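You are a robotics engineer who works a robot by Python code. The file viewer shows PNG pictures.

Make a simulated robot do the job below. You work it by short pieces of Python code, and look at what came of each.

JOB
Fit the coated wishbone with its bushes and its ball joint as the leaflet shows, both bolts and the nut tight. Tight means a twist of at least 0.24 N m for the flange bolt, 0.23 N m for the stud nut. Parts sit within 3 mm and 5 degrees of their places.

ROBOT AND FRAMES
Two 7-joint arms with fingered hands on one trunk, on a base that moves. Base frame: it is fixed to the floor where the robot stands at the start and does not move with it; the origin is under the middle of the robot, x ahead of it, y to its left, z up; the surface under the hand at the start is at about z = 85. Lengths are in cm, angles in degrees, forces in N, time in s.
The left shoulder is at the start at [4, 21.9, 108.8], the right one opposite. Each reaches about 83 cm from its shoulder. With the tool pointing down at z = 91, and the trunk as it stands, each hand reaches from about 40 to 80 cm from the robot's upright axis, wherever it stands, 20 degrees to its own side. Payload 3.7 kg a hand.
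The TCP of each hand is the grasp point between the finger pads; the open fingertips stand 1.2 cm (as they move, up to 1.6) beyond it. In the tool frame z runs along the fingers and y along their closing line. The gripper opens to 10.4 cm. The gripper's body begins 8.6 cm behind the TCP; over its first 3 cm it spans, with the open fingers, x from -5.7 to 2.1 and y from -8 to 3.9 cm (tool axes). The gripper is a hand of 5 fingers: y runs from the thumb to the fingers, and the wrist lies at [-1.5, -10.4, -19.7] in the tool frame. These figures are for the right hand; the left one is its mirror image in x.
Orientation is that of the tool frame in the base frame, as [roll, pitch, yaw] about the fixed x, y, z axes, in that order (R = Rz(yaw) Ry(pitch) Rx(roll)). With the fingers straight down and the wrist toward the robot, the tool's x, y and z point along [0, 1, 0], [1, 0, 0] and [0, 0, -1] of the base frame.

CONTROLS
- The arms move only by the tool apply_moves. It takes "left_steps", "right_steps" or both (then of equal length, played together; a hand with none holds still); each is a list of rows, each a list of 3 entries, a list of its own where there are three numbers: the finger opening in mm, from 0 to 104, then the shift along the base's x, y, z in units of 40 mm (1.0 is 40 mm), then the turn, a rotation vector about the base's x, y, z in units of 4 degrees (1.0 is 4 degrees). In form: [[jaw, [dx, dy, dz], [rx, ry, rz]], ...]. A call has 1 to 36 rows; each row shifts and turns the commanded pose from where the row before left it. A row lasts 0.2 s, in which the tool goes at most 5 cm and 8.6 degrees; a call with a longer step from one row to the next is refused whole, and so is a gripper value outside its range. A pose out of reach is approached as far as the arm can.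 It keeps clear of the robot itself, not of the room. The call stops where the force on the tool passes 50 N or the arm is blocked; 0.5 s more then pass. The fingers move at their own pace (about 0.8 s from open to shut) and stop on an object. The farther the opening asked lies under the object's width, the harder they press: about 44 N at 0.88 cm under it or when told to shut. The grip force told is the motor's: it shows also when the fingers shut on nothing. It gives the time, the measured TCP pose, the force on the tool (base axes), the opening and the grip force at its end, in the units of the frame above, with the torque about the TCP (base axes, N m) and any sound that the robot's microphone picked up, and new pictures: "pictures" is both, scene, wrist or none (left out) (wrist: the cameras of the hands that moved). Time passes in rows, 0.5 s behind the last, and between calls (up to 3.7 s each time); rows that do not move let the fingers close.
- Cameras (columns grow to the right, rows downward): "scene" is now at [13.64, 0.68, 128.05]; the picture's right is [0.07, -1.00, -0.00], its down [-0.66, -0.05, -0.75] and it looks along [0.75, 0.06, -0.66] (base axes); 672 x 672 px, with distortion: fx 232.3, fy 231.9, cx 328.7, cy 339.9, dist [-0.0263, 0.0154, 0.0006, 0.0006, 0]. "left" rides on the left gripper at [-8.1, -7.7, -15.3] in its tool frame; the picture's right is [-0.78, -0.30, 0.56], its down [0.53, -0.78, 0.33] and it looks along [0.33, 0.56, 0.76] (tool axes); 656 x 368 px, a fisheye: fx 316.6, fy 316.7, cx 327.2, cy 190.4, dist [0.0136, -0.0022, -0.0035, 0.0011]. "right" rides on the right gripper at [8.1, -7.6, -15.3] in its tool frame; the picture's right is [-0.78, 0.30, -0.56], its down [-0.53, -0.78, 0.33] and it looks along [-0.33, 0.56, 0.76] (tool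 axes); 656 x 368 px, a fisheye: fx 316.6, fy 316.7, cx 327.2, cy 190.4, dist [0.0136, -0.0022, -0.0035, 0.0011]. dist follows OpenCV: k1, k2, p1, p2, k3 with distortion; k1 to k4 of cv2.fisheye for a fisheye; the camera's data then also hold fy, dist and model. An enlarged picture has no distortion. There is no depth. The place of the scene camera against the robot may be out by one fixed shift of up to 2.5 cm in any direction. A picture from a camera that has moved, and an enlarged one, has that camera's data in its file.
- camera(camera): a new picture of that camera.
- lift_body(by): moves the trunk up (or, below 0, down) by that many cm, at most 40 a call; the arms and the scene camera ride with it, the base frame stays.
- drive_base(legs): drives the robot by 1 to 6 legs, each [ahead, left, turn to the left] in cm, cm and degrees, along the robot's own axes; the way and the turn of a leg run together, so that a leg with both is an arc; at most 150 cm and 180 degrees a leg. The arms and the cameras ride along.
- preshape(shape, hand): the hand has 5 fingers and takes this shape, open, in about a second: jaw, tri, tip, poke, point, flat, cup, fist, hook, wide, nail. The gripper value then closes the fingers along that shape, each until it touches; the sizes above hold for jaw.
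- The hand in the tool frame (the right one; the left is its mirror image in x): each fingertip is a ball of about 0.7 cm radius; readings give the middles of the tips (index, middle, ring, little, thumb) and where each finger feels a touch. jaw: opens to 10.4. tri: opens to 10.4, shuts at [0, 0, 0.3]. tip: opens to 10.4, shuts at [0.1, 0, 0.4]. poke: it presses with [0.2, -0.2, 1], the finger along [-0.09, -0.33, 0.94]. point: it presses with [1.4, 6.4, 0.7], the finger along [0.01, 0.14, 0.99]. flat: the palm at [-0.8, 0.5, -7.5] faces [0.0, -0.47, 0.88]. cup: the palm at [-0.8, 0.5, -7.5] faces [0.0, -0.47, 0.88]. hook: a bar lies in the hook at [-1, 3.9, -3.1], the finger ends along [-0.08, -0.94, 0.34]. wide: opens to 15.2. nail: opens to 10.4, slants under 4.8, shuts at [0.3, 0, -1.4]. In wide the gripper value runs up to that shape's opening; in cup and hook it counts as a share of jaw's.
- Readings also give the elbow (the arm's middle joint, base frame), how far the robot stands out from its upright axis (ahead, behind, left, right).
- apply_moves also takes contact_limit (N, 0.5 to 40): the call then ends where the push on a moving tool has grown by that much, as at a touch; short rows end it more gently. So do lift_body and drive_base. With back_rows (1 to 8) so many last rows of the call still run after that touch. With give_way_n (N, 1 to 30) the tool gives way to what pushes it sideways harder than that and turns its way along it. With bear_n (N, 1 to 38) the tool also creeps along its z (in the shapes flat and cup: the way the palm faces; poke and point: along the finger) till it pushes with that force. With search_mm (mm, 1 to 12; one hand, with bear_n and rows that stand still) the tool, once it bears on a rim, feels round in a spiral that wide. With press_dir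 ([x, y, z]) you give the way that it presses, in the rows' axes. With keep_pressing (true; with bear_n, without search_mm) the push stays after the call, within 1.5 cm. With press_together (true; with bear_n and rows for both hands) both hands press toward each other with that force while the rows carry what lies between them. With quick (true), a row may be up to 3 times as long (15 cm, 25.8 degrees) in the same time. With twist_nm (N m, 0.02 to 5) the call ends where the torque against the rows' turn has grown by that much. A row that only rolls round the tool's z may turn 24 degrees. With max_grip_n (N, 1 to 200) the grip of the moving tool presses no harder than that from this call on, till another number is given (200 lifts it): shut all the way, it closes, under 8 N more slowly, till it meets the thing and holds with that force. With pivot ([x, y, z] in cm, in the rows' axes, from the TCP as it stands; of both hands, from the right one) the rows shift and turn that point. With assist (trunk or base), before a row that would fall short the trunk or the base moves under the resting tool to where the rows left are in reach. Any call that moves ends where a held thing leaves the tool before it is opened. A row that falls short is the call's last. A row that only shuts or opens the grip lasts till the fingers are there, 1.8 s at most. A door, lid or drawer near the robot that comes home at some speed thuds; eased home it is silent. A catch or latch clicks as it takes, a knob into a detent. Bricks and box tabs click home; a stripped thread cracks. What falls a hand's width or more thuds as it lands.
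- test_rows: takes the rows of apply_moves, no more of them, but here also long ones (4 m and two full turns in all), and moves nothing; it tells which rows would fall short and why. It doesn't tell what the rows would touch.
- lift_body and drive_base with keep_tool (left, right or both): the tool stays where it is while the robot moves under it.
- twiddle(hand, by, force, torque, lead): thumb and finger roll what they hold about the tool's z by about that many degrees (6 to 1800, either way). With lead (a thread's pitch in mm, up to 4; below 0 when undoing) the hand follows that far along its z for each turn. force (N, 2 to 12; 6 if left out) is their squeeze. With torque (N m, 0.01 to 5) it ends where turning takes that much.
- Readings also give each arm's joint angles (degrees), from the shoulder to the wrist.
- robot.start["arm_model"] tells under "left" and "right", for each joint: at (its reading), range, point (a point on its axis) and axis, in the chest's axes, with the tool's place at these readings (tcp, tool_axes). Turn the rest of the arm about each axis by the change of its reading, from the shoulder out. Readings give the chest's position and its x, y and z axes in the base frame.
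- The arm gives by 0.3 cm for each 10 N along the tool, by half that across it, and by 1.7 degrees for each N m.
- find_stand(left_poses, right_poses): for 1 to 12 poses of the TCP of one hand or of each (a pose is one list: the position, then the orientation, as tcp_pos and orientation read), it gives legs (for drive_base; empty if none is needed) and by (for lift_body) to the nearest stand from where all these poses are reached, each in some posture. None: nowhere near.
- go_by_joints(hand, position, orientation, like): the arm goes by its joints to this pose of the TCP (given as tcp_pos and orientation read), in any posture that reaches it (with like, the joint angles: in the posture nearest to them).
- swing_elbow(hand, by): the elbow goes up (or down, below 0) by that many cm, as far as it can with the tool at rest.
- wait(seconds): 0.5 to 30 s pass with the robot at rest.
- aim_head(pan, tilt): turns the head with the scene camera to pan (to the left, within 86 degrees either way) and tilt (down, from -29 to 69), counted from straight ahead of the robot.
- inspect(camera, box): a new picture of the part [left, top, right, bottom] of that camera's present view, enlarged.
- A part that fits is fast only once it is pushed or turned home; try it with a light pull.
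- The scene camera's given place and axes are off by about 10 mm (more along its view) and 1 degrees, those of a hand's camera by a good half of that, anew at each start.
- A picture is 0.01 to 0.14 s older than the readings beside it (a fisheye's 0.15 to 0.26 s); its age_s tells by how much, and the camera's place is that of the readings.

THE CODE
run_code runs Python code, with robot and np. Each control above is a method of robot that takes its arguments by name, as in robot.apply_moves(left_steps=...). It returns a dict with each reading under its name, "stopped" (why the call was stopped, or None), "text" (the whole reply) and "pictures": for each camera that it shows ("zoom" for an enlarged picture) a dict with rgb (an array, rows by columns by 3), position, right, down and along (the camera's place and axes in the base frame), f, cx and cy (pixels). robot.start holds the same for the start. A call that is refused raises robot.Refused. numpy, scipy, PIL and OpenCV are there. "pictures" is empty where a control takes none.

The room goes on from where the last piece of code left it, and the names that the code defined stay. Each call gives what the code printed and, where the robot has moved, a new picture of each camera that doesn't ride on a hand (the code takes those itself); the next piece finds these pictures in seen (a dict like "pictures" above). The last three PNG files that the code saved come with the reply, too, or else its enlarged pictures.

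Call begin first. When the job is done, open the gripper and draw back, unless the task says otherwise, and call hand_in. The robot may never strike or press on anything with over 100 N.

Request:
begin()

```text
The code runs in /workdir/runs/start0.
time_s: 0.0
left_tcp_pos: [42.37, 4.85, 111.61]
left_orientation: [-179.9, 0.0, 90.0]
left_ft_force: [0.0, 0.1, -0.7]
left_ft_torque: [0.01, 0.01, 0.02]
left_opening: 10.37
left_grip_force: 0.0
left_shape: jaw
left_fingertips: [[-0.58, 5.84, 0.26], [1.08, 5.88, 0.39], [2.84, 6.02, -0.01], [4.39, 5.71, -1.92], [-0.02, -5.92, 0.23]]
left_joint angles: [110.5, 24.6, -67.8, 108.3, 79.9, -108.7, 79.2]
left_elbow: [31.53, 33.61, 119.8]
right_tcp_pos: [44.42, -31.9, 112.04]
right_orientation: [180.0, 0.1, 90.0]
right_ft_force: [0.2, -0.7, -0.5]
right_ft_torque: [-0.03, 0.02, -0.01]
right_opening: 10.34
right_grip_force: 0.0
right_shape: jaw
right_fingertips: [[0.6, 5.81, 0.27], [-1.1, 5.88, 0.37], [-2.85, 5.91, -0.01], [-4.27, 5.69, -1.88], [-0.05, -5.91, 0.22]]
right_joint angles: [87.7, 58.3, -37.3, 107.5, -104.5, 112.1, -142.9]
right_elbow: [21.74, -48.3, 109.95]
trunk travel left (down, up): [-32.5, 14.6]
robot x, y, heading: [0.07, -0.28, -0.0]
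stands out: [52.0, 38.7, 40.1, 56.2]
chest position: [0.18, -0.14, 108.65]
chest axes: [[1.0, 0.0, -0.0016], [0.0, 1.0, 0.0012], [0.0016, -0.0012, 1.0]]
head pan, tilt: [4.2, 41.0]
at 0 s; pictures: scene
```

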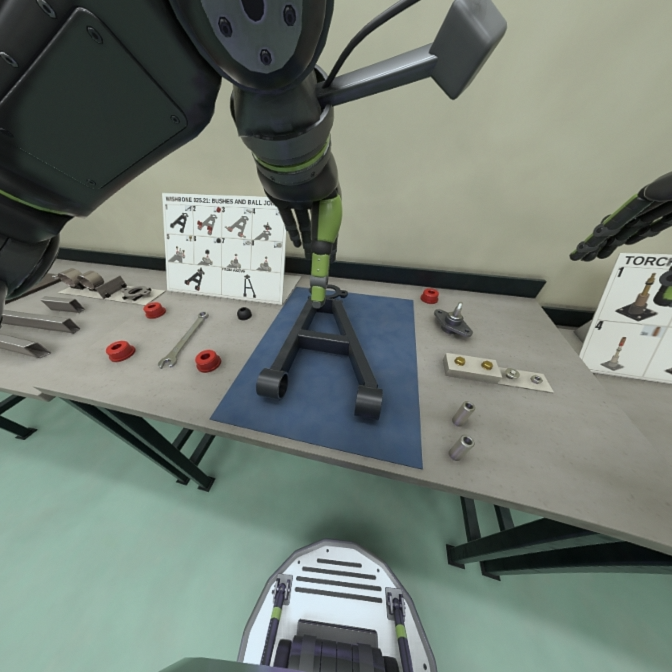

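```python
from PIL import Image
import cv2
print(robot.start.keys())
print(robot.start['pictures']['scene'].keys())
print(robot.start['arm_model'])
def save(p,name):
    Image.fromarray(p['rgb'] if isinstance(p,dict) else p).save(name)
r=robot.inspect(camera='scene',box=[155,180,295,320])
print(r['text'])
z=r['pictures']['zoom']; print(z['rgb'].shape, {k:v for k,v in z.items() if k!='rgb'})
save(z,'a.png')
```

```text
dict_keys(['stopped', 'text', 'time_s', 'left_tcp_pos', 'left_orientation', 'left_ft_force', 'left_ft_torque', 'left_opening', 'left_grip_force', 'left_shape', 'left_fingertips', 'left_joint angles', 'left_elbow', 'right_tcp_pos', 'right_orientation', 'right_ft_force', 'right_ft_torque', 'right_opening', 'right_grip_force', 'right_shape', 'right_fingertips', 'right_joint angles', 'right_elbow', 'trunk travel left (down, up)', 'robot x, y, heading', 'stands out', 'chest position', 'chest axes', 'head pan, tilt', 'pictures', 'arm_model'])
dict_keys(['position', 'right', 'down', 'along', 'f', 'cx', 'cy', 'fy', 'dist', 'model', 'age_s', 'rgb'])
{'left': {'at': [110.51, 24.57, -67.81, 108.33, 79.91, -108.73, 79.2], 'range': [[-66.0, 170.0], [-23.0, 147.0], [-147.0, 147.0], [2.0, 144.0], [-164.0, 164.0], [-115.0, 115.0], [-172.0, 172.0]], 'point': [[3.82, 15.19, 0.05], [3.82, 22.04, 0.04], [11.92, 26.0, 3.08], [31.28, 33.56, 11.15], [32.56, 25.11, 15.49], [31.53, 6.6, 22.75], [34.85, 6.6, 18.36]], 'axis': [[0.0, -1.0, 0.0012], [-0.3518, 0.0011, 0.9361], [-0.8513, -0.4162, -0.3195], [0.4728, -0.3445, -0.811], [0.0517, 0.9297, -0.3647], [-0.7832, -0.1889, -0.5923], [-0.6033, 0.001, 0.7975]], 'slides': [False, False, False, False, False, False, False], 'tcp': [42.01, 5.07, 3.05], 'tool_axes': [[-0.0007, 1.0, -0.0018], [1.0, 0.0007, 0.0019], [0.0019, -0.0018, -1.0]]},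 'right': {'at': [87.74, 58.25, -37.27, 107.49, -104.47, 112.14, -142.87], 'range': [[-66.0, 170.0], [-23.0, 147.0], [-147.0, 147.0], [2.0, 144.0], [-164.0, 164.0], [-115.0, 115.0], [-172.0, 172.0]], 'point': [[3.82, -14.93, 0.08], [3.82, -21.79, 0.09], [8.83, -29.88, -0.09], [21.59, -48.12, 1.04], [26.31, -44.3, 8.46], [33.5, -33.14, 23.29], [36.82, -33.15, 18.91]], 'axis': [[0.0, -1.0, 0.0012], [-0.0378, -0.0012, -0.9993], [0.5258, -0.8504, -0.0189], [-0.6534, -0.418, 0.6312], [0.3614, 0.5604, 0.7452], [-0.4809, 0.7968, -0.366], [0.6038, -0.0017, -0.7972]], 'slides': [False, False, False, False, False, False, False], 'tcp': [44.0, -31.69, 3.59], 'tool_axes': [[0.0004, 1.0, -0.0019], [1.0, -0.0004, 0.0025], [0.0025, -0.0019, -1.0]]}}
4.72 times; it has an f, cx and cy of its own
(672, 672, 3) {'position': array([ 13.64,   0.68, 128.05]), 'right': array([ 0.0729, -0.9973, -0.0013]), 'down': array([-0.655 , -0.0469, -0.7541]), 'along': array([ 0.7521,  0.0558, -0.6567]), 'f': 1097.0, 'cx': 831.3, 'cy': 766.3, 'age_s': 0.021}
at 0 s; pictures: a.png
```

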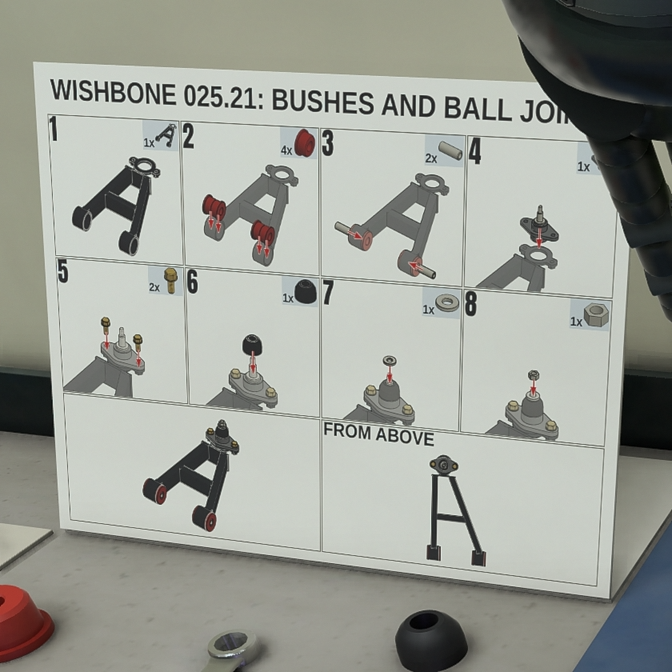

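```python
def insp(box,name,cam='scene'):
    r=robot.inspect(camera=cam,box=box); z=r['pictures']['zoom']; save(z,name); return z
insp([165,198,235,268],'a.png');insp([222,200,292,270],'b.png');insp([170,240,280,305],'c.png')
```

```text
at 0 s; pictures: a.png, b.png, c.png
```

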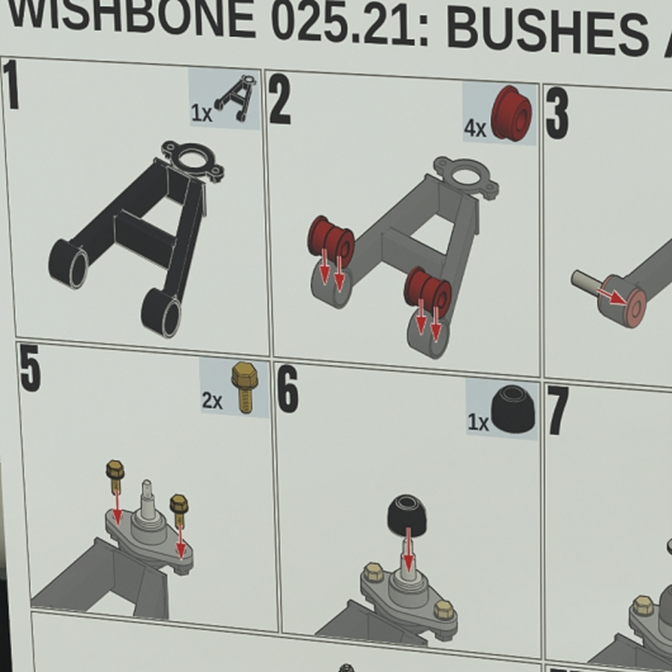

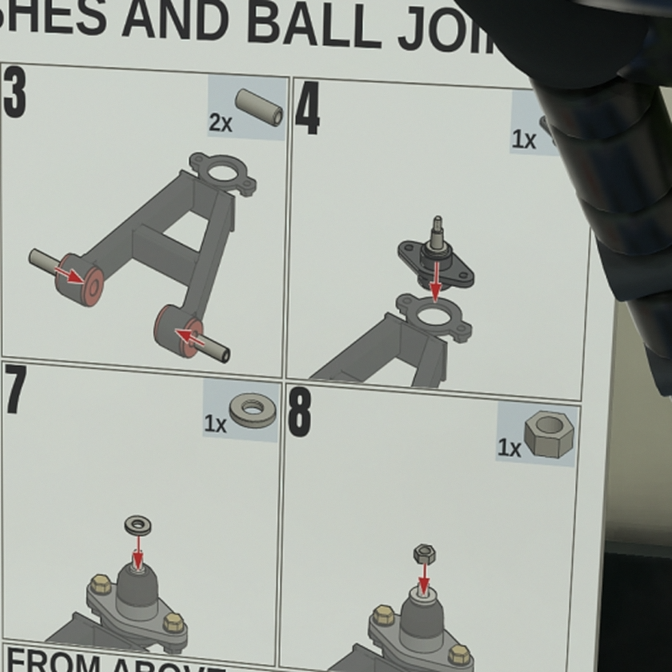

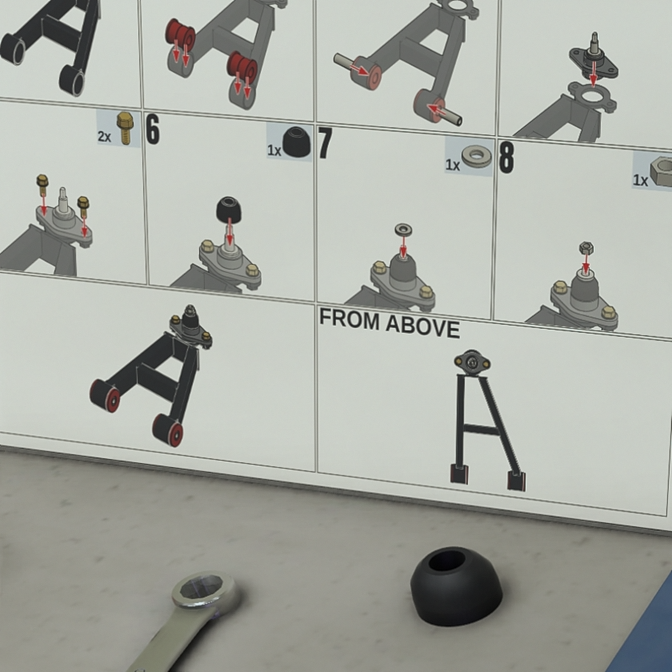

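```python
insp([90,280,260,400],'a.png');insp([240,270,400,430],'b.png');insp([400,280,570,470],'c.png')
```

```text
at 0 s; pictures: a.png, b.png, c.png
```

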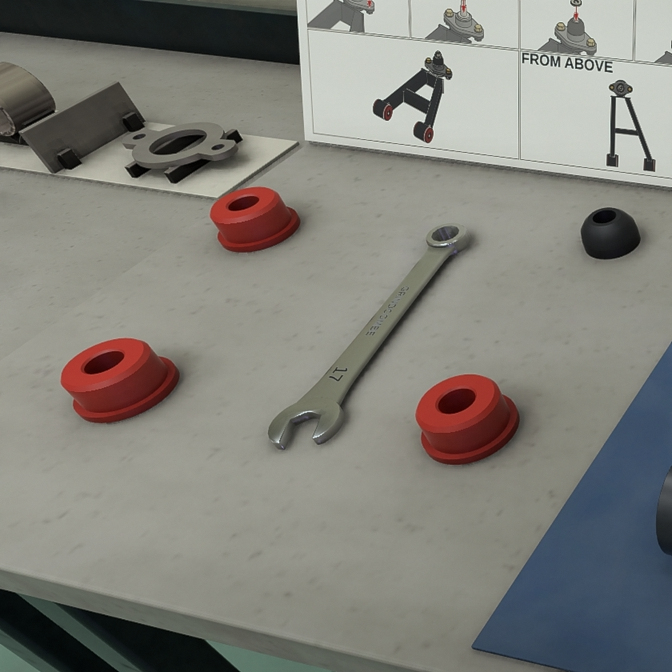

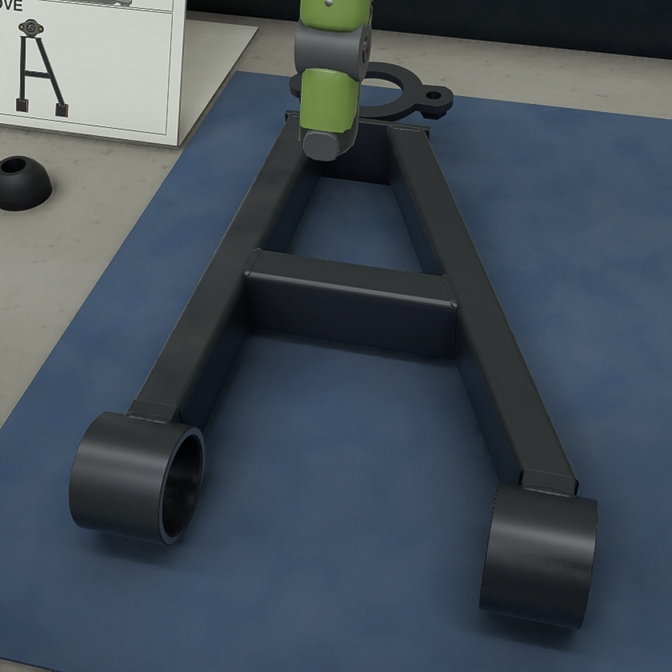

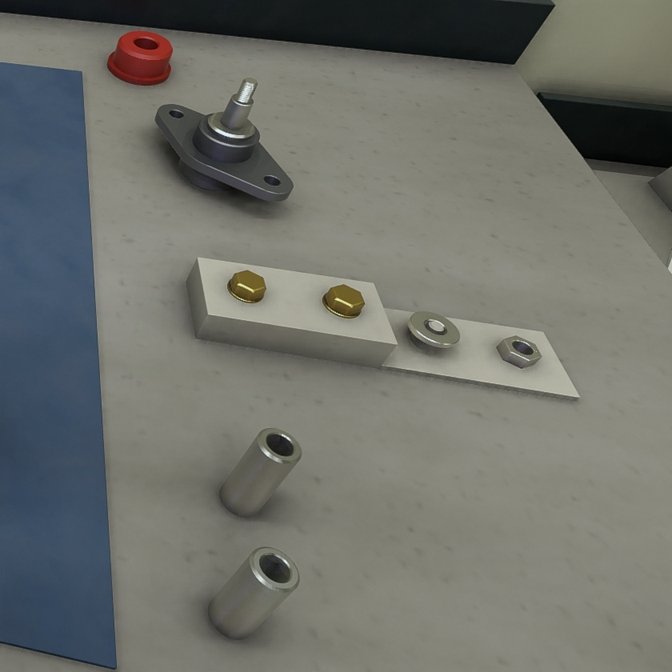

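```python
from scipy.spatial.transform import Rotation as Rot
np.set_printoptions(precision=2,suppress=True,linewidth=160)
def ray(p,uv):
    uv=np.array(uv,float).reshape(-1,1,2)
    K=np.array([[p['f'],0,p['cx']],[0,p.get('fy',p['f']),p['cy']],[0,0,1]])
    if 'dist' in p and p['dist'] is not None:
        d=np.array(p['dist'],float)
        if len(d)==4: n=cv2.fisheye.undistortPoints(uv,K,d)
        else: n=cv2.undistortPoints(uv,K,d)
    else: n=cv2.undistortPoints(uv,K,None)
    n=n.reshape(-1,2)
    v=n[:,:1]*np.array(p['right'])+n[:,1:]*np.array(p['down'])+np.array(p['along'])
    return v/np.linalg.norm(v,axis=1,keepdims=True)
def onz(p,uv,z):
    v=ray(p,uv); o=np.array(p['position'])
    out=o+v*((z-o[2])/v[:,2:3])
    return out[0] if len(out)==1 else out
def proj(p,X):
    X=np.array(X,float).reshape(-1,3)-np.array(p['position'])
    c=np.stack([X@np.array(p['right']),X@np.array(p['down']),X@np.array(p['along'])],1)
    K=np.array([[p['f'],0,p['cx']],[0,p.get('fy',p['f']),p['cy']],[0,0,1]])
    d=p.get('dist')
    if d is not None and len(d)==4:
        uv,_=cv2.fisheye.projectPoints(c.reshape(-1,1,3),np.zeros(3),np.zeros(3),K,np.array(d,float))
    else:
        uv,_=cv2.projectPoints(c,np.zeros(3),np.zeros(3),K,None if d is None else np.array(d,float))
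    uv=uv.reshape(-1,2)
    return uv[0] if len(uv)==1 else uv
def tri(obs):
    A=np.zeros((3,3));b=np.zeros(3)
    for p,uv in obs:
        v=ray(p,uv)[0];M=np.eye(3)-np.outer(v,v);A+=M;b+=M@np.array(p['position'])
    X=np.linalg.solve(A,b)
    res=[np.linalg.norm(np.cross(X-np.array(p['position']),ray(p,uv)[0])) for p,uv in obs]
    return X,np.array(res)
S0=robot.start['pictures']['scene']
for n,uv,z in [('bushA',(121,353),85),('bushB',(208,363),85),('bushC',(155,313),85),('bushD',(430,298),85),('boot',(244,316),85),('tubeL',(272,383),87.5),('tubeR',(368,402),87.5),('ring',(331,293),89.5),('bj',(453,325),87),('bolt1',(460,361),88),('bolt2',(488,365),88),('washer',(511,373),86),('nut',(537,379),85.5),('sl1',(459,420),85),('sl2',(456,454),85),('matFL',(211,419),85),('matFR',(422,468),85),('matBR',(414,300),85),('matBL',(297,288),85),('edgeL',(50,393),85),('edgeR',(672,548),85),('leafL',(167,291),85),('leafR',(282,304),85),('wr1',(167,362),85),('wr2',(204,315),85)]:
    print(n,onz(S0,uv,z))
for c in ['left','right']:
    r=robot.camera(camera=c); p=r['pictures'][c]; save(p,c+'.png'); print({k:v for k,v in p.items() if k!='rgb'})
```

```text
bushA [53.65 59.64 85.  ]
bushB [51.8 34.4 85. ]
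bushC [72.41 62.62 85.  ]
bushD [ 88.37 -30.15  85.  ]
boot [72.71 32.39 85.  ]
tubeL [44.8 15.5 87.5]
tubeR [41.43 -5.26 87.5 ]
ring [81.37  4.92 89.5 ]
bj [ 69.88 -31.55  87.  ]
bolt1 [ 54.1  -27.75  88.  ]
bolt2 [ 53.23 -33.9   88.  ]
washer [ 52.92 -39.97  86.  ]
nut [ 51.91 -45.6   85.5 ]
sl1 [ 40.11 -23.84  85.  ]
sl2 [ 33.15 -20.96  85.  ]
matFL [36.68 26.52 85.  ]
matFR [ 30.31 -14.26  85.  ]
matBR [ 86.54 -24.12  85.  ]
matBL [92.18 18.59 85.  ]
edgeL [40.35 65.63 85.  ]
edgeR [ 23.34 -45.27  85.  ]
leafL [86.78 67.5  85.  ]
leafR [80.6  21.75 85.  ]
wr1 [51.36 45.19 85.  ]
wr2 [72.38 45.69 85.  ]
{'position': array([ 34.59,  -3.31, 126.86]), 'right': array([-0.3 , -0.78, -0.56]), 'down': array([-0.78,  0.54, -0.33]), 'along': array([ 0.56,  0.33, -0.76]), 'f': 316.6, 'cx': 327.2, 'cy': 190.4, 'fy': 316.7, 'dist': array([ 0.01, -0.  , -0.  ,  0.  ]), 'model': 'fisheye', 'age_s': 0.173}
{'position': array([ 36.66, -23.76, 127.36]), 'right': array([ 0.3 , -0.78,  0.56]), 'down': array([-0.78, -0.53, -0.33]), 'along': array([ 0.55, -0.33, -0.76]), 'f': 316.6, 'cx': 327.2, 'cy': 190.4, 'fy': 316.7, 'dist': array([ 0.01, -0.  , -0.  ,  0.  ]), 'model': 'fisheye', 'age_s': 0.187}
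at 0 s; pictures: left.png, right.png
```

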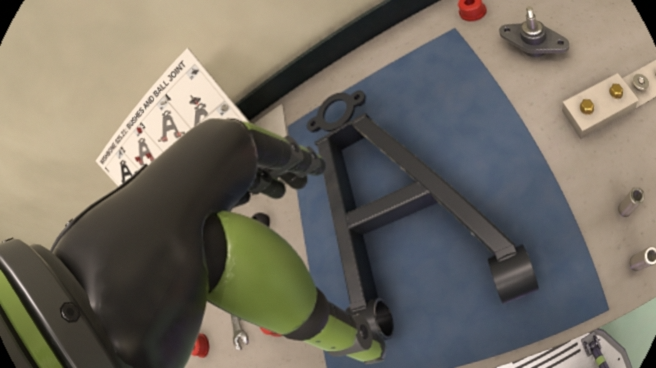

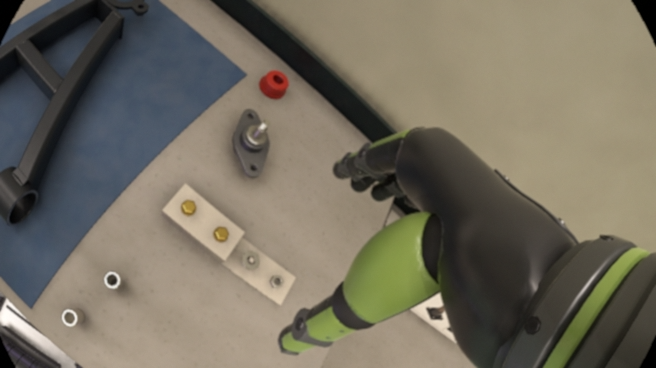

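```python
Z1=insp([290,75,390,175],'a.png','left');Z2=insp([465,225,565,325],'b.png','left');Z3=insp([325,268,425,368],'c.png','left')
print(Z1['rgb'].shape,{k:v for k,v in Z1.items() if k!='rgb'})
```

```text
(656, 656, 3) {'position': array([ 34.59,  -3.31, 126.86]), 'right': array([-0.3 , -0.78, -0.56]), 'down': array([-0.78,  0.54, -0.33]), 'along': array([ 0.56,  0.33, -0.76]), 'f': 1944.8, 'cx': 243.6, 'cy': 750.6, 'age_s': 0.173}
at 0 s; pictures: a.png, b.png, c.png
```

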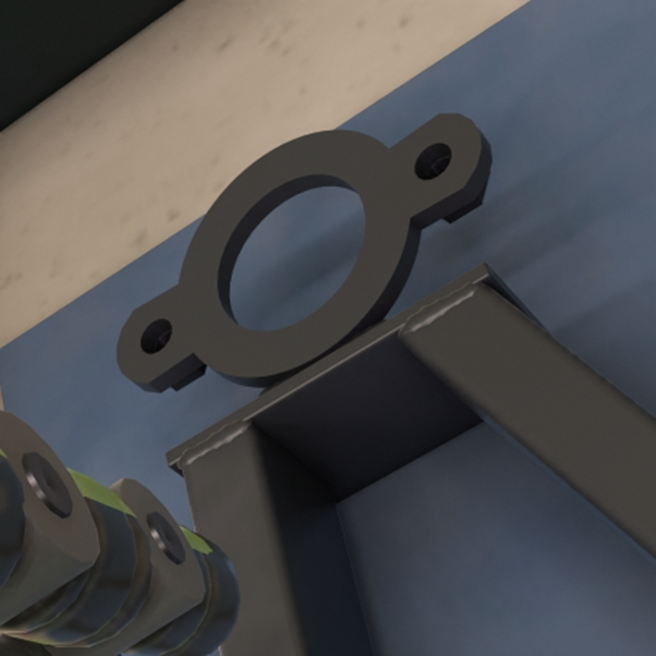

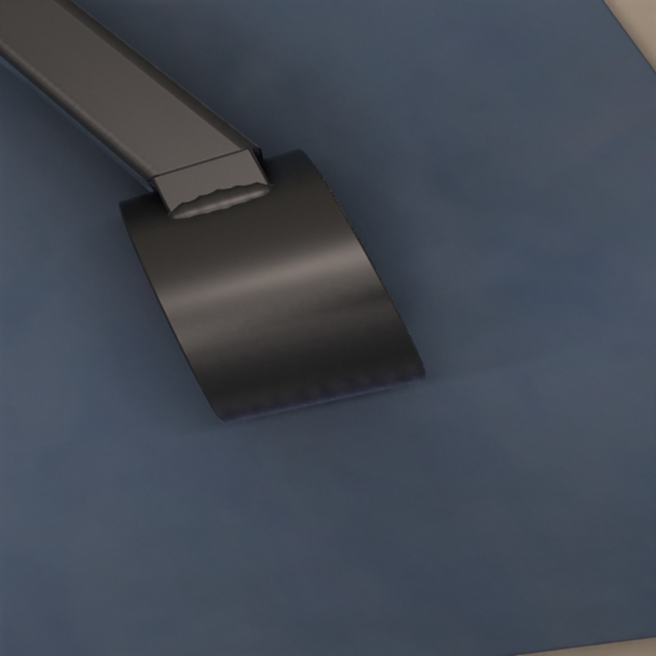

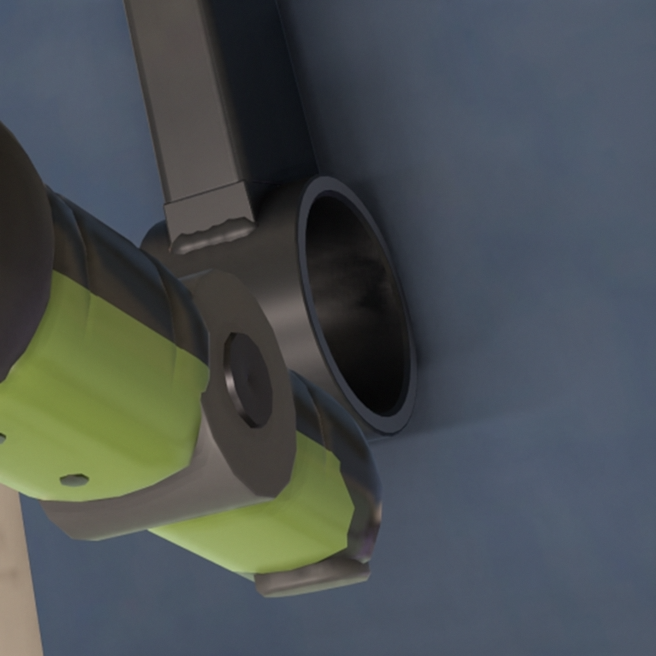

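```python
Z4=insp([200,60,320,180],'a.png','right');Z5=insp([160,175,300,315],'b.png','right');Z6=insp([45,250,135,340],'c.png','right')
```

```text
at 0 s; pictures: a.png, b.png, c.png
```

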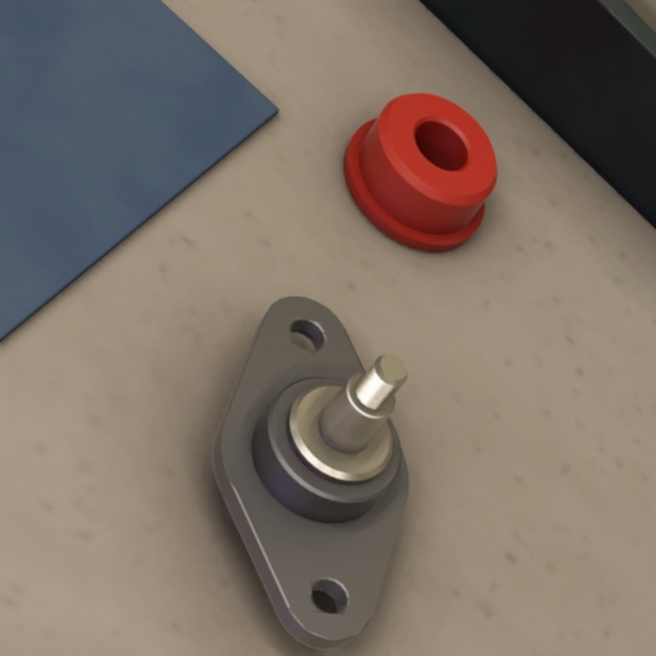

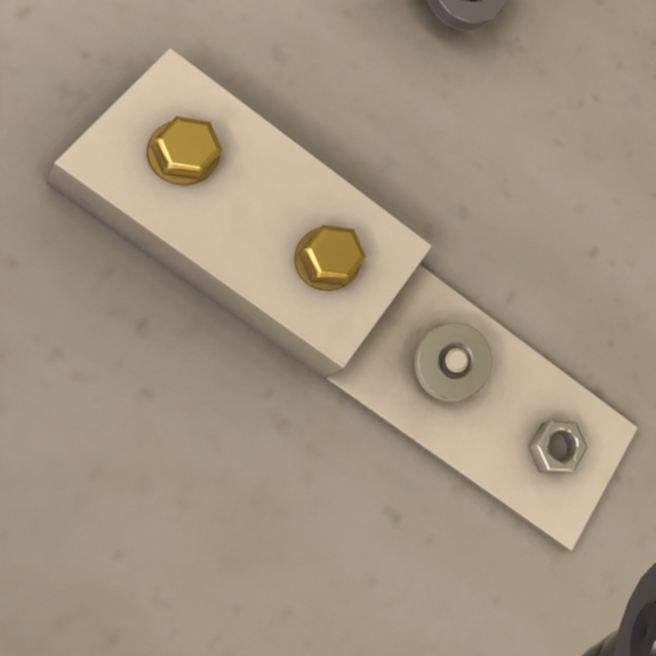

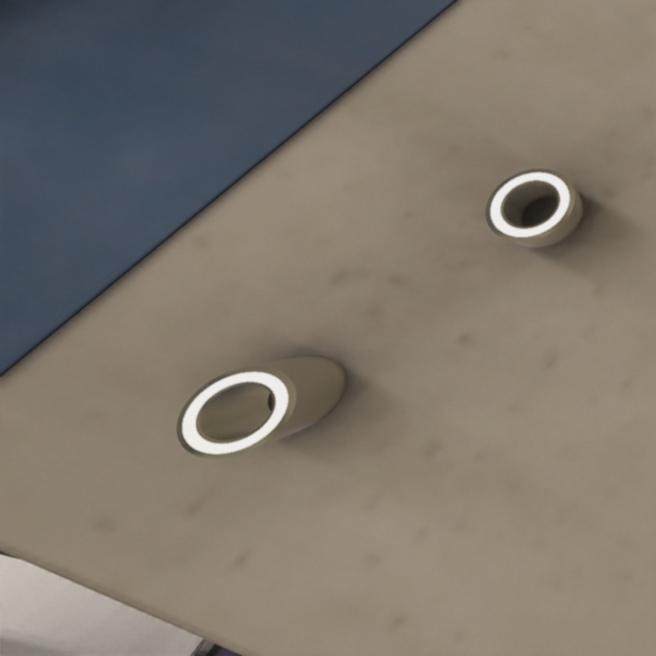

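```python
def d(p,a,b,z): 
    A=onz(p,a,z);B=onz(p,b,z);return np.linalg.norm(A-B),(A+B)/2
print('bush flange',d(Z4,(352,135),(478,232),85.2))
print('bush top',d(Z4,(384,108),(490,188),87.4))
print('bush hole',d(Z4,(417,127),(465,164),87.4))
print('bj holes',d(Z4,(308,333),(329,595),88))
print('bolt flange',d(Z5,(147,150),(222,150),88))
print('bolts',d(Z5,(184,150),(329,257),88))
print('washer',d(Z5,(415,360),(492,360),86.5))
print('nut',d(Z5,(531,446),(587,446),86))
print('sleeve',d(Z6,(486,205),(574,205),90),d(Z6,(530,170),(530,240),90))
print('ring holes',d(Z1,(157,335),(433,160),90))
print('ring inner',d(Z1,(225,300),(358,205),90))
print('tube len',d(Z2,(140,275),(350,228),90))
print('tube dia',d(Z3,(320,177),(395,432),87.5))
print(tri([(S0,(456,454)),(Z6,(318,382))]))
print(tri([(S0,(466,441)),(Z6,(236,413))]))
print(tri([(S0,(414,300)),(Z4,(277,111))]))
print(tri([(S0,(460,361)),(Z5,(187,143))]))
```

```text
bush flange (np.float64(5.528311124724076), array([ 79.84, -24.5 ,  85.2 ]))
bush top (np.float64(4.472700316112737), array([ 79.68, -24.4 ,  87.4 ]))
bush hole (np.float64(2.045281253280672), array([ 79.91, -24.44,  87.4 ]))
bj holes (np.float64(8.933030821376352), array([ 65.  , -26.55,  88.  ]))
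bolt flange (np.float64(2.111298340430128), array([ 50.67, -23.89,  88.  ]))
bolts (np.float64(5.427732030948092), array([ 50.27, -26.55,  88.  ]))
washer (np.float64(2.7009973910796563), array([ 49.33, -34.76,  86.5 ]))
nut (np.float64(2.1417764085397213), array([ 48.56, -39.65,  86.  ]))
sleeve (np.float64(1.9958274030096042), array([ 37.76, -20.29,  90.  ])) (np.float64(1.9490847039106904), array([ 37.76, -20.26,  90.  ]))
ring holes (np.float64(9.227203680917881), array([74.57,  6.19, 90.  ]))
ring inner (np.float64(4.542436896080769), array([74.48,  6.21, 90.  ]))
tube len (np.float64(4.668191221963099), array([38.82, -4.23, 90.  ]))
tube dia (np.float64(5.7141311162469695), array([40.93, 12.89, 87.5 ]))
(array([ 32.02, -19.  ,  88.28]), array([0.47, 0.47]))
(array([ 31.72, -18.7 ,  93.35]), array([0.36, 0.36]))
(array([ 71.57, -19.63,  93.1 ]), array([0.79, 0.79]))
(array([ 48.85, -23.9 ,  93.32]), array([0.14, 0.14]))
at 0 s; pictures: none, as the robot has not moved
```

```python
import time, os
print(os.cpu_count())
ST={'r':robot.start}
def upd(r):
    if 'left_tcp_pos' in r: ST['r']=r
    return r
def pose(h,r=None):
    r=r or ST['r']
    return np.array(r[h+'_tcp_pos'],float),Rot.from_euler('xyz',r[h+'_orientation'],degrees=True).as_matrix()
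def eul(R): return Rot.from_matrix(R).as_euler('xyz',degrees=True).tolist()
def rv(v): return Rot.from_rotvec(np.radians(np.array(v,float))).as_matrix()
def Rz(a): return rv([0,0,a])
def Ry(a): return rv([0,a,0])
def Rx(a): return rv([a,0,0])
RD=np.array([[0,1,0],[1,0,0],[0,0,-1.]])
t=time.time(); r=robot.camera(camera='left'); print(time.time()-t, r.keys()); print(r['text'])
t=time.time(); r=robot.inspect(camera='left',box=[0,0,328,184]); print(time.time()-t, r['pictures']['zoom']['rgb'].shape, r['text'])
t=time.time(); r=robot.wait(seconds=0.5); print(time.time()-t); print(r['text']); print(r['left_tcp_pos'],r['left_orientation'])
print(repr(robot.start['pictures']['scene']['right'].tolist()), robot.camera(camera='left')['pictures']['left']['dist'].tolist())
```

```text
2
0.9759566783905029 dict_keys(['stopped', 'text', 'taken', 'pictures'])
taken
1.1512463092803955 (656, 656, 3) 0.96 times; it has an f, cx and cy of its own
0.37625789642333984
time_s: 0.5
left_tcp_pos: [42.38, 4.82, 111.61]
left_orientation: [-179.9, -0.1, 90.0]
left_ft_force: [-0.3, 0.5, -0.4]
left_mean force: [0.2, 0.3, -0.21]
left_ft_torque: [0.02, 0.0, 0.0]
left_opening: 10.37
left_grip_force: 0.2
left_shape: jaw
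left_fingertips: [[-0.58, 5.84, 0.26], [1.08, 5.88, 0.39], [2.84, 6.02, -0.01], [4.39, 5.71, -1.92], [-0.02, -5.92, 0.23]]
left_joint angles: [110.5, 24.5, -67.8, 108.2, 79.9, -108.8, 79.1]
left_elbow: [31.53, 33.61, 119.8]
right_tcp_pos: [44.43, -31.92, 112.0]
right_orientation: [-179.9, 0.0, 90.0]
right_ft_force: [0.1, -0.5, 0.5]
right_mean force: [0.19, 0.08, -0.11]
right_ft_torque: [0.0, 0.01, 0.02]
right_opening: 10.34
right_grip_force: 0.0
right_shape: jaw
right_fingertips: [[0.6, 5.81, 0.27], [-1.1, 5.88, 0.37], [-2.85, 5.91, -0.01], [-4.27, 5.69, -1.88], [-0.05, -5.91, 0.22]]
right_joint angles: [87.7, 58.3, -37.3, 107.4, -104.4, 112.1, -142.9]
right_elbow: [21.97, -48.17, 109.72]
trunk travel left (down, up): [-32.5, 14.6]
robot x, y, heading: [0.07, -0.28, -0.0]
stands out: [52.0, 38.7, 40.1, 56.2]
chest position: [0.18, -0.14, 108.65]
chest axes: [[1.0, 0.0, -0.0016], [0.0, 1.0, 0.0012], [0.0016, -0.0012, 1.0]]
head pan, tilt: [4.2, 41.0]
[42.38, 4.82, 111.61] [-179.9, -0.1, 90.0]
[0.0729, -0.9973, -0.0013] [0.0136, -0.0022, -0.0035, 0.0011]
at 1 s; pictures: scene, 018_zoom.png
```

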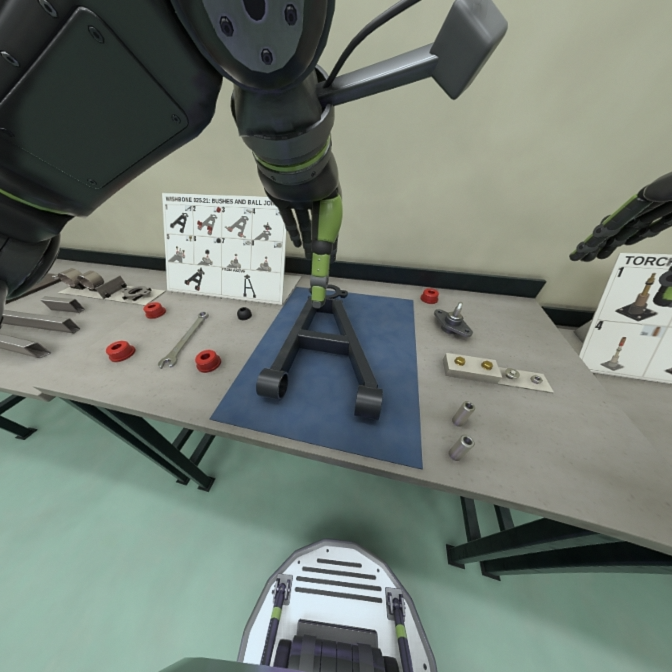

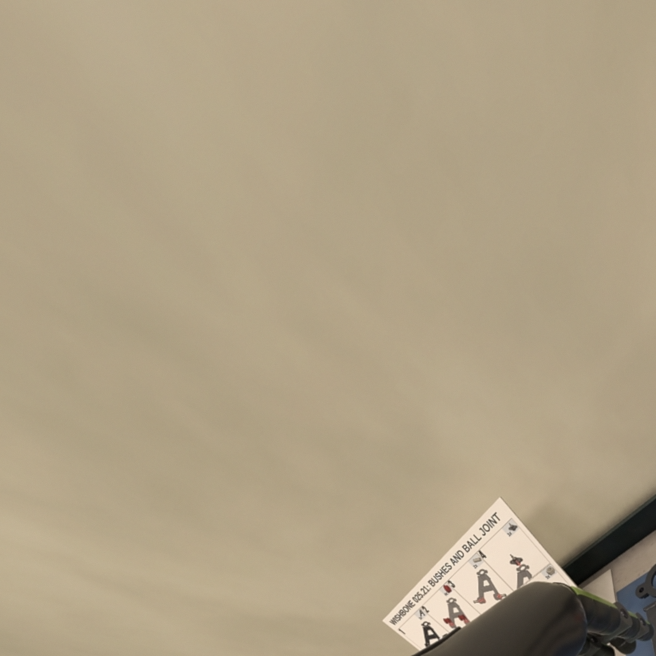

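```python
from scipy.optimize import least_squares
AM=robot.start['arm_model']
def fk(h,q,full=False):
    m=AM[h]; R=np.eye(3); t=np.zeros(3); pts=[]; axs=[]
    for i in range(7):
        a=np.array(m['axis'][i]); a=a/np.linalg.norm(a); p=np.array(m['point'][i])
        pts.append(R@p+t); axs.append(R@a)
        Ri=Rot.from_rotvec(a*np.radians(q[i]-m['at'][i])).as_matrix()
        t=R@(p-Ri@p)+t; R=R@Ri
    P=R@np.array(m['tcp'])+t; RR=R@np.array(m['tool_axes']).T
    return (P,RR,np.array(pts),np.array(axs)) if full else (P,RR)
def chest(r=None):
    r=r or ST['r']; return np.array(r['chest position']),np.array(r['chest axes']).T
def ik(h,p,R,q0=None,ch=None,margin=3,w=0.002):
    c,C=ch or chest(); pl=C.T@(np.array(p)-c); Rl=C.T@R
    rg=np.array(AM[h]['range']); q0=np.array(ST['r'][h+'_joint angles'] if q0 is None else q0,float)
    q=np.clip(q0,rg[:,0]+margin+.01,rg[:,1]-margin-.01); mid=rg.mean(1); half=(rg[:,1]-rg[:,0])/2
    def f(q):
        P,RR=fk(h,q)
        return np.r_[P-pl,np.degrees(Rot.from_matrix(RR@Rl.T).as_rotvec())*0.3,w*(q-q0),0.15*((q-mid)/half)**5]
    s=least_squares(f,q,bounds=(rg[:,0]+margin,rg[:,1]-margin),max_nfev=60)
    e=f(s.x); P,RR,pts,_=fk(h,s.x,True)
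    return s.x,np.linalg.norm(e[:3]),np.linalg.norm(e[3:6])/0.3,(C@pts.T).T+c
JAW={'left':104,'right':104}
def brief(r,hs=('left','right')):
    if isinstance(hs,str): hs=[hs]
    if r.get('stopped'): print('STOPPED:',r['stopped'])
    known=set(robot.start.keys())
    for h in hs:
        print(h,'p',r[h+'_tcp_pos'],'o',r[h+'_orientation'],'F',r.get(h+'_mean force',r[h+'_ft_force']),'T',r[h+'_ft_torque'],'open',r[h+'_opening'],'grip',r[h+'_grip_force'],'q',np.round(r[h+'_joint angles']).astype(int).tolist())
    for k in r:
        if k not in known and 'mean force' not in k: print('  ',k,':',r[k])
def mkrows(h,p=None,R=None,jaw=None,step=3.0,rstep=6.0,n=None,frm=None):
    p0,R0=frm or pose(h)
    dp=np.zeros(3) if p is None else np.array(p,float)-p0
    dr=np.zeros(3) if R is None else np.degrees(Rot.from_matrix(R@R0.T).as_rotvec())
    if n is None: n=max(1,int(np.ceil(max(np.linalg.norm(dp)/step,np.linalg.norm(dr)/rstep))))
    j=JAW[h] if jaw is None else jaw
    return [[float(j),(dp/n/4).tolist(),(dr/n/4).tolist()] for _ in range(n)]
def still(h,n=1,jaw=None): return [[float(JAW[h] if jaw is None else jaw),[0,0,0],[0,0,0]] for _ in range(n)]
def run(h,rows,v=True,**kw):
    for i in range(0,len(rows),36):
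        r=upd(robot.apply_moves(**{h+'_steps':rows[i:i+36]},**kw)); JAW[h]=rows[min(i+35,len(rows)-1)][0]
        if r.get('stopped'): break
    if v or r.get('stopped'): brief(r,h)
    return r
def move(h,p=None,R=None,jaw=None,step=3.0,rstep=6.0,n=None,hold=0,v=True,**kw):
    rows=mkrows(h,p,R,jaw,step,rstep,n)
    return run(h,rows+still(h,hold,rows[-1][0]),v=v,**kw)
def rel(h,dp=(0,0,0),dr=(0,0,0),**kw):
    p,R=pose(h); return move(h,p+np.array(dp,float),rv(dr)@R,**kw)
def test(h,p=None,R=None,**kw):
    rows=mkrows(h,p,R,**kw)
    if len(rows)>36: rows=mkrows(h,p,R,n=36)
    return robot.test_rows(**{h+'_steps':rows})['text']
upd(r)
for h in ['left','right']:
    q=ST['r'][h+'_joint angles']; P,RR=fk(h,q); c,C=chest(); print(C@P+c,eul(C@RR))
for h,p,R in [('left',[48,25,108],RD),('left',[50,40,108],Rz(30)@RD),('left',[55,10,108],Rz(-40)@RD),('right',[48,-25,108],RD),('right',[50,-35,108],Rz(-30)@RD),('right',[55,-15,108],Rz(40)@RD)]:
    q,e,ea,pts=ik(h,p,R); print(h,p,q.round(0),round(e,2),round(ea,2),pts[3].round(0)); print(test(h,p,R))
```

```text
[ 42.22   4.92 111.65] [-179.96276463561207, -0.03497872654946149, 90.04209015017418]
[ 44.19 -31.87 112.09] [-179.94112411769908, -0.027448319609572457, 89.96150123766805]
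left [48, 25, 108] [108.  57. -75. 109.  80. -92.  50.] 0.0 0.0 [ 22.  48. 115.]
every row is in reach
left fingertips at the last pose, as now bent (base frame): [[53.7, 24.5, 107.8], [53.8, 26.2, 107.7], [53.9, 27.9, 108.1], [53.6, 29.4, 110.0], [42.0, 25.1, 107.9]]
left [50, 40, 108] [112.  65. -83.  97.  70. -97.  56.] 0.0 0.0 [ 18.  50. 115.]
every row is in reach
left fingertips at the last pose, as now bent (base frame): [[55.2, 42.5, 107.7], [54.5, 44.1, 107.6], [53.7, 45.6, 108.0], [52.7, 46.7, 109.9], [44.8, 37.2, 107.8]]
left [55, 10, 108] [ 98.  32. -65.  84.  86. -83.  12.] 0.0 0.0 [ 31.  37. 113.]
every row is in reach
left fingertips at the last pose, as now bent (base frame): [[58.9, 5.9, 107.7], [60.1, 7.2, 107.6], [61.3, 8.4, 108.0], [62.0, 9.7, 109.9], [50.3, 13.9, 107.8]]
right [48, -25, 108] [  96.   55.  -60.  109. -105.   99. -132.] 0.0 0.0 [ 23. -47. 112.]
every row is in reach
right fingertips at the last pose, as now bent (base frame): [[53.6, -24.3, 107.9], [53.7, -26.0, 107.8], [53.7, -27.7, 108.2], [53.5, -29.2, 110.1], [41.9, -24.9, 108.0]]
right [50, -35, 108] [ 102.   59.  -70.  101. -114.  105. -118.] 0.0 0.01 [ 21. -48. 113.]
every row is in reach
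right fingertips at the last pose, as now bent (base frame): [[55.1, -37.3, 107.9], [54.4, -38.8, 107.8], [53.5, -40.3, 108.2], [52.6, -41.5, 110.1], [44.7, -31.9, 107.9]]
right [55, -15, 108] [ 101.   40.  -71.   87.  -90.   80. -169.] 0.35 2.53 [ 29. -41. 114.]
every row is in reach
right fingertips at the last pose, as now bent (base frame): [[58.9, -10.7, 107.9], [60.0, -12.0, 107.8], [61.1, -13.3, 108.2], [61.9, -14.5, 110.1], [50.3, -18.7, 108.0]]
at 1 s; pictures: scene
```

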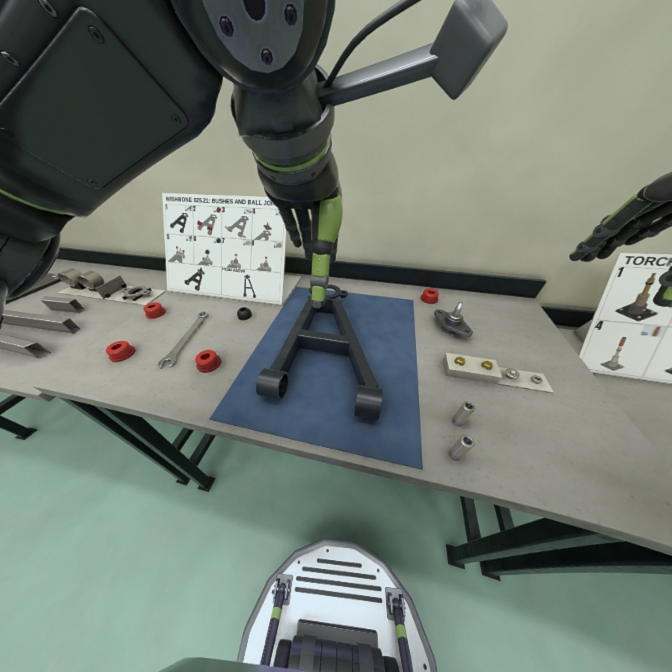

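```python
def zoom(cam,box):
    r=robot.inspect(camera=cam,box=[int(round(b)) for b in box]); return r['pictures']['zoom']
VIEWS=[]
def collect(cam):
    if cam=='scene':
        boxes=[[x,y,x+130,y+130] for x in (80,200,320,440) for y in (260,370)]
    else:
        boxes=[[x,y,x+184,y+184] for x in (30,170,310,450) for y in (0,184)]
    full=robot.camera(camera=cam)['pictures'][cam]
    V=dict(cam=cam,full=full,tiles=[zoom(cam,b) for b in boxes],r=ST['r'])
    VIEWS.append(V); return V
collect('left');collect('right')
seq=[('left',[52,30,106],Rz(-35)@RD),('left',[48,12,104],Rz(25)@RD),('left',[58,12,106],Ry(-30)@RD),('left',[52,15,105],Rx(-25)@Ry(-10)@RD),('left',[50,40,106],Rz(10)@RD)]
for h,p,R in seq:
    print(test(h,p,R).split('\n')[0])
    r=move(h,p,R,hold=2); collect(h)
collect('scene')
ims=[v['full']['rgb'] for v in VIEWS if v['cam']=='left']
save(np.vstack([np.hstack(ims[0:2]),np.hstack(ims[2:4]),np.hstack(ims[4:6])]),'a.png')
```

```text
every row is in reach
left p [51.71, 30.04, 106.06] o [-180.0, 0.2, 55.2] F [0.24, 0.2, -0.3] T [-0.03, 0.01, 0.03] open 10.37 grip 0.2 q [95, 60, -65, 90, 95, -83, -3]
   left joints allow a turn about the tool's z of : [70.0, -160.0]
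every row is in reach
left p [48.14, 12.0, 103.98] o [179.7, -0.1, 115.0] F [0.21, 0.11, -0.19] T [0.02, -0.02, -0.02] open 10.37 grip 0.2 q [109, 32, -85, 108, 73, -106, 96]
   left joints allow a turn about the tool's z of : [180.0, -110.0]
every row is in reach
left p [58.08, 12.1, 106.05] o [150.2, 0.0, 89.7] F [-0.04, -0.05, 0.14] T [0.0, 0.02, 0.0] open 10.38 grip 0.0 q [108, 41, -94, 113, 40, -74, 81]
   left joints allow a turn about the tool's z of : [220.0, -110.0]
every row is in reach
left p [52.14, 14.99, 104.95] o [169.9, 25.1, 90.1] F [-0.16, -0.09, 0.05] T [-0.02, 0.0, -0.02] open 10.38 grip 0.2 q [104, 57, -84, 115, 70, -62, 76]
   left joints allow a turn about the tool's z of : [200.0, -130.0]
every row is in reach
left p [49.9, 39.99, 106.03] o [-179.6, -0.4, 100.2] F [-0.09, 0.14, 0.11] T [-0.01, 0.04, 0.01] open 10.38 grip 0.2 q [112, 71, -85, 98, 78, -85, 36]
   left joints allow a turn about the tool's z of : [110.0, -120.0]
at 14 s; pictures: scene, a.png
```

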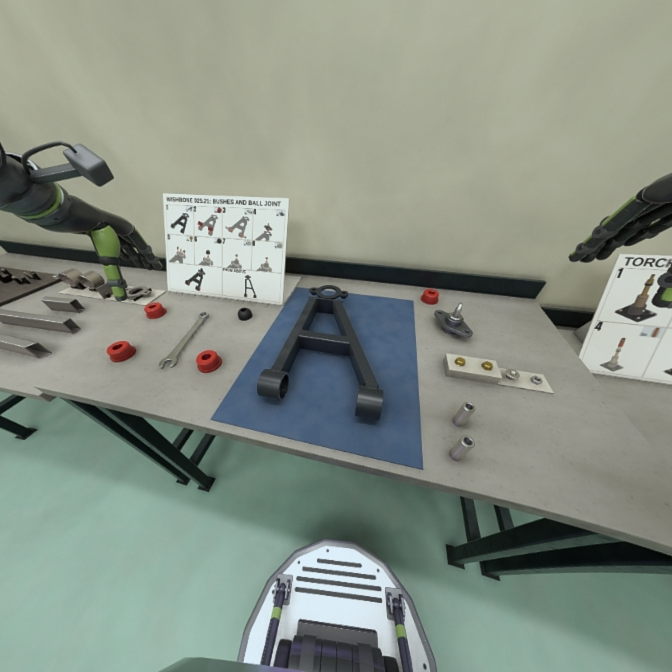

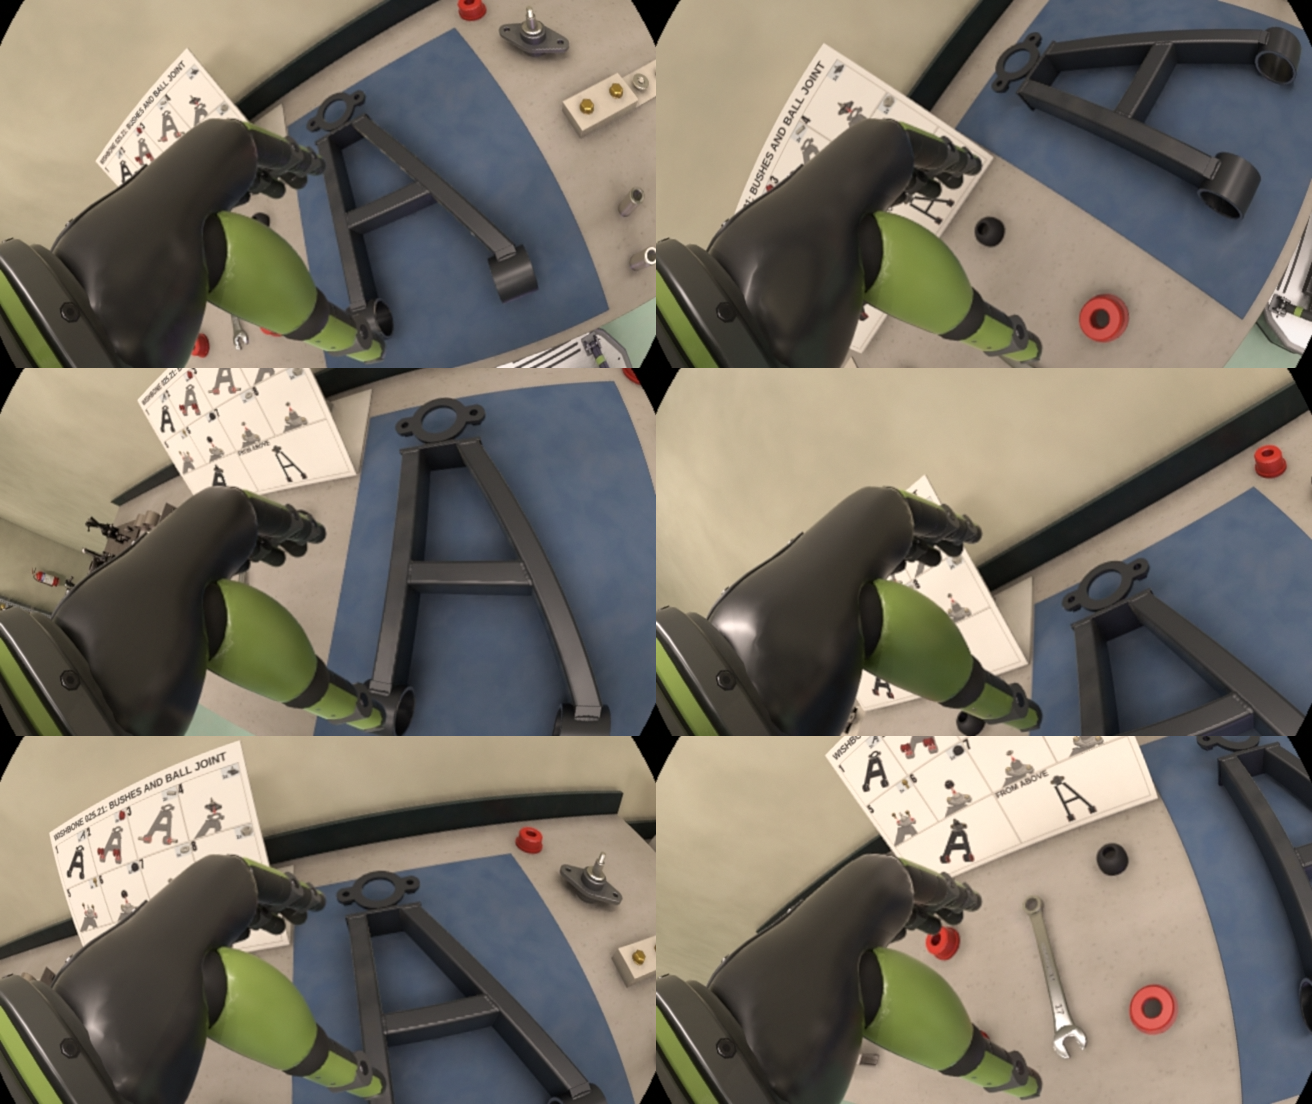

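```python
seq=[('right',[48,-22,106],Rz(25)@RD),('right',[48,-10,104],Rz(-25)@RD),('right',[58,-15,106],Ry(-30)@RD),('right',[50,-22,105],Rx(25)@Ry(-10)@RD),('right',[52,-2,105],Rz(-10)@Ry(-10)@RD),('right',[48,-36,106],Rz(-10)@RD)]
for h,p,R in seq:
    t=test(h,p,R).split('\n')[0]; print(t)
    r=move(h,p,R,hold=2); collect(h)
ims=[v['full']['rgb'] for v in VIEWS if v['cam']=='right'][1:]
save(np.vstack([np.hstack(ims[0:2]),np.hstack(ims[2:4]),np.hstack(ims[4:6])]),'a.png')
```

```text
every row is in reach
right p [47.97, -22.1, 106.03] o [179.9, -0.1, 115.0] F [0.13, 0.11, 0.17] T [0.01, 0.0, 0.0] open 10.34 grip 0.2 q [85, 53, -48, 107, -99, 94, -155]
   right joints allow a turn about the tool's z of : [160.0, -10.0]
every row is in reach
right p [47.96, -9.89, 104.08] o [-179.9, 0.3, 64.8] F [0.24, 0.23, 0.03] T [-0.05, -0.01, 0.01] open 10.38 grip 0.0 q [108, 28, -83, 106, -107, 108, -83]
   right joints allow a turn about the tool's z of : [110.0, -70.0]
every row is in reach
right p [57.93, -15.13, 105.78] o [150.0, -0.1, 90.4] F [0.76, 0.5, -0.07] T [0.02, 0.02, 0.02] open 10.38 grip 0.1 q [107, 46, -93, 115, -140, 72, -102]
   right joints allow a turn about the tool's z of : [300.0, -40.0]
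every row is in reach
right p [49.98, -21.85, 104.99] o [170.0, -25.2, 89.9] F [-0.49, 0.12, -0.44] T [0.02, 0.01, 0.0] open 10.38 grip 0.1 q [105, 70, -85, 117, -102, 59, -115]
   right joints allow a turn about the tool's z of : [320.0, -30.0]
every row is in reach
right p [52.08, -1.94, 105.13] o [169.8, 0.4, 79.6] F [-0.01, 0.09, -0.06] T [0.0, 0.0, -0.02] open 10.38 grip 0.0 q [116, 18, -94, 100, -112, 92, -89]
   right joints allow a turn about the tool's z of : [100.0, -60.0]
every row is in reach
right p [48.01, -36.01, 105.92] o [-179.8, -0.1, 80.5] F [0.1, -0.38, -0.07] T [0.01, 0.01, -0.01] open 10.38 grip 0.0 q [118, 71, -92, 106, -100, 85, -136]
   right joints allow a turn about the tool's z of : [120.0, -20.0]
at 27 s; pictures: scene, a.png
```

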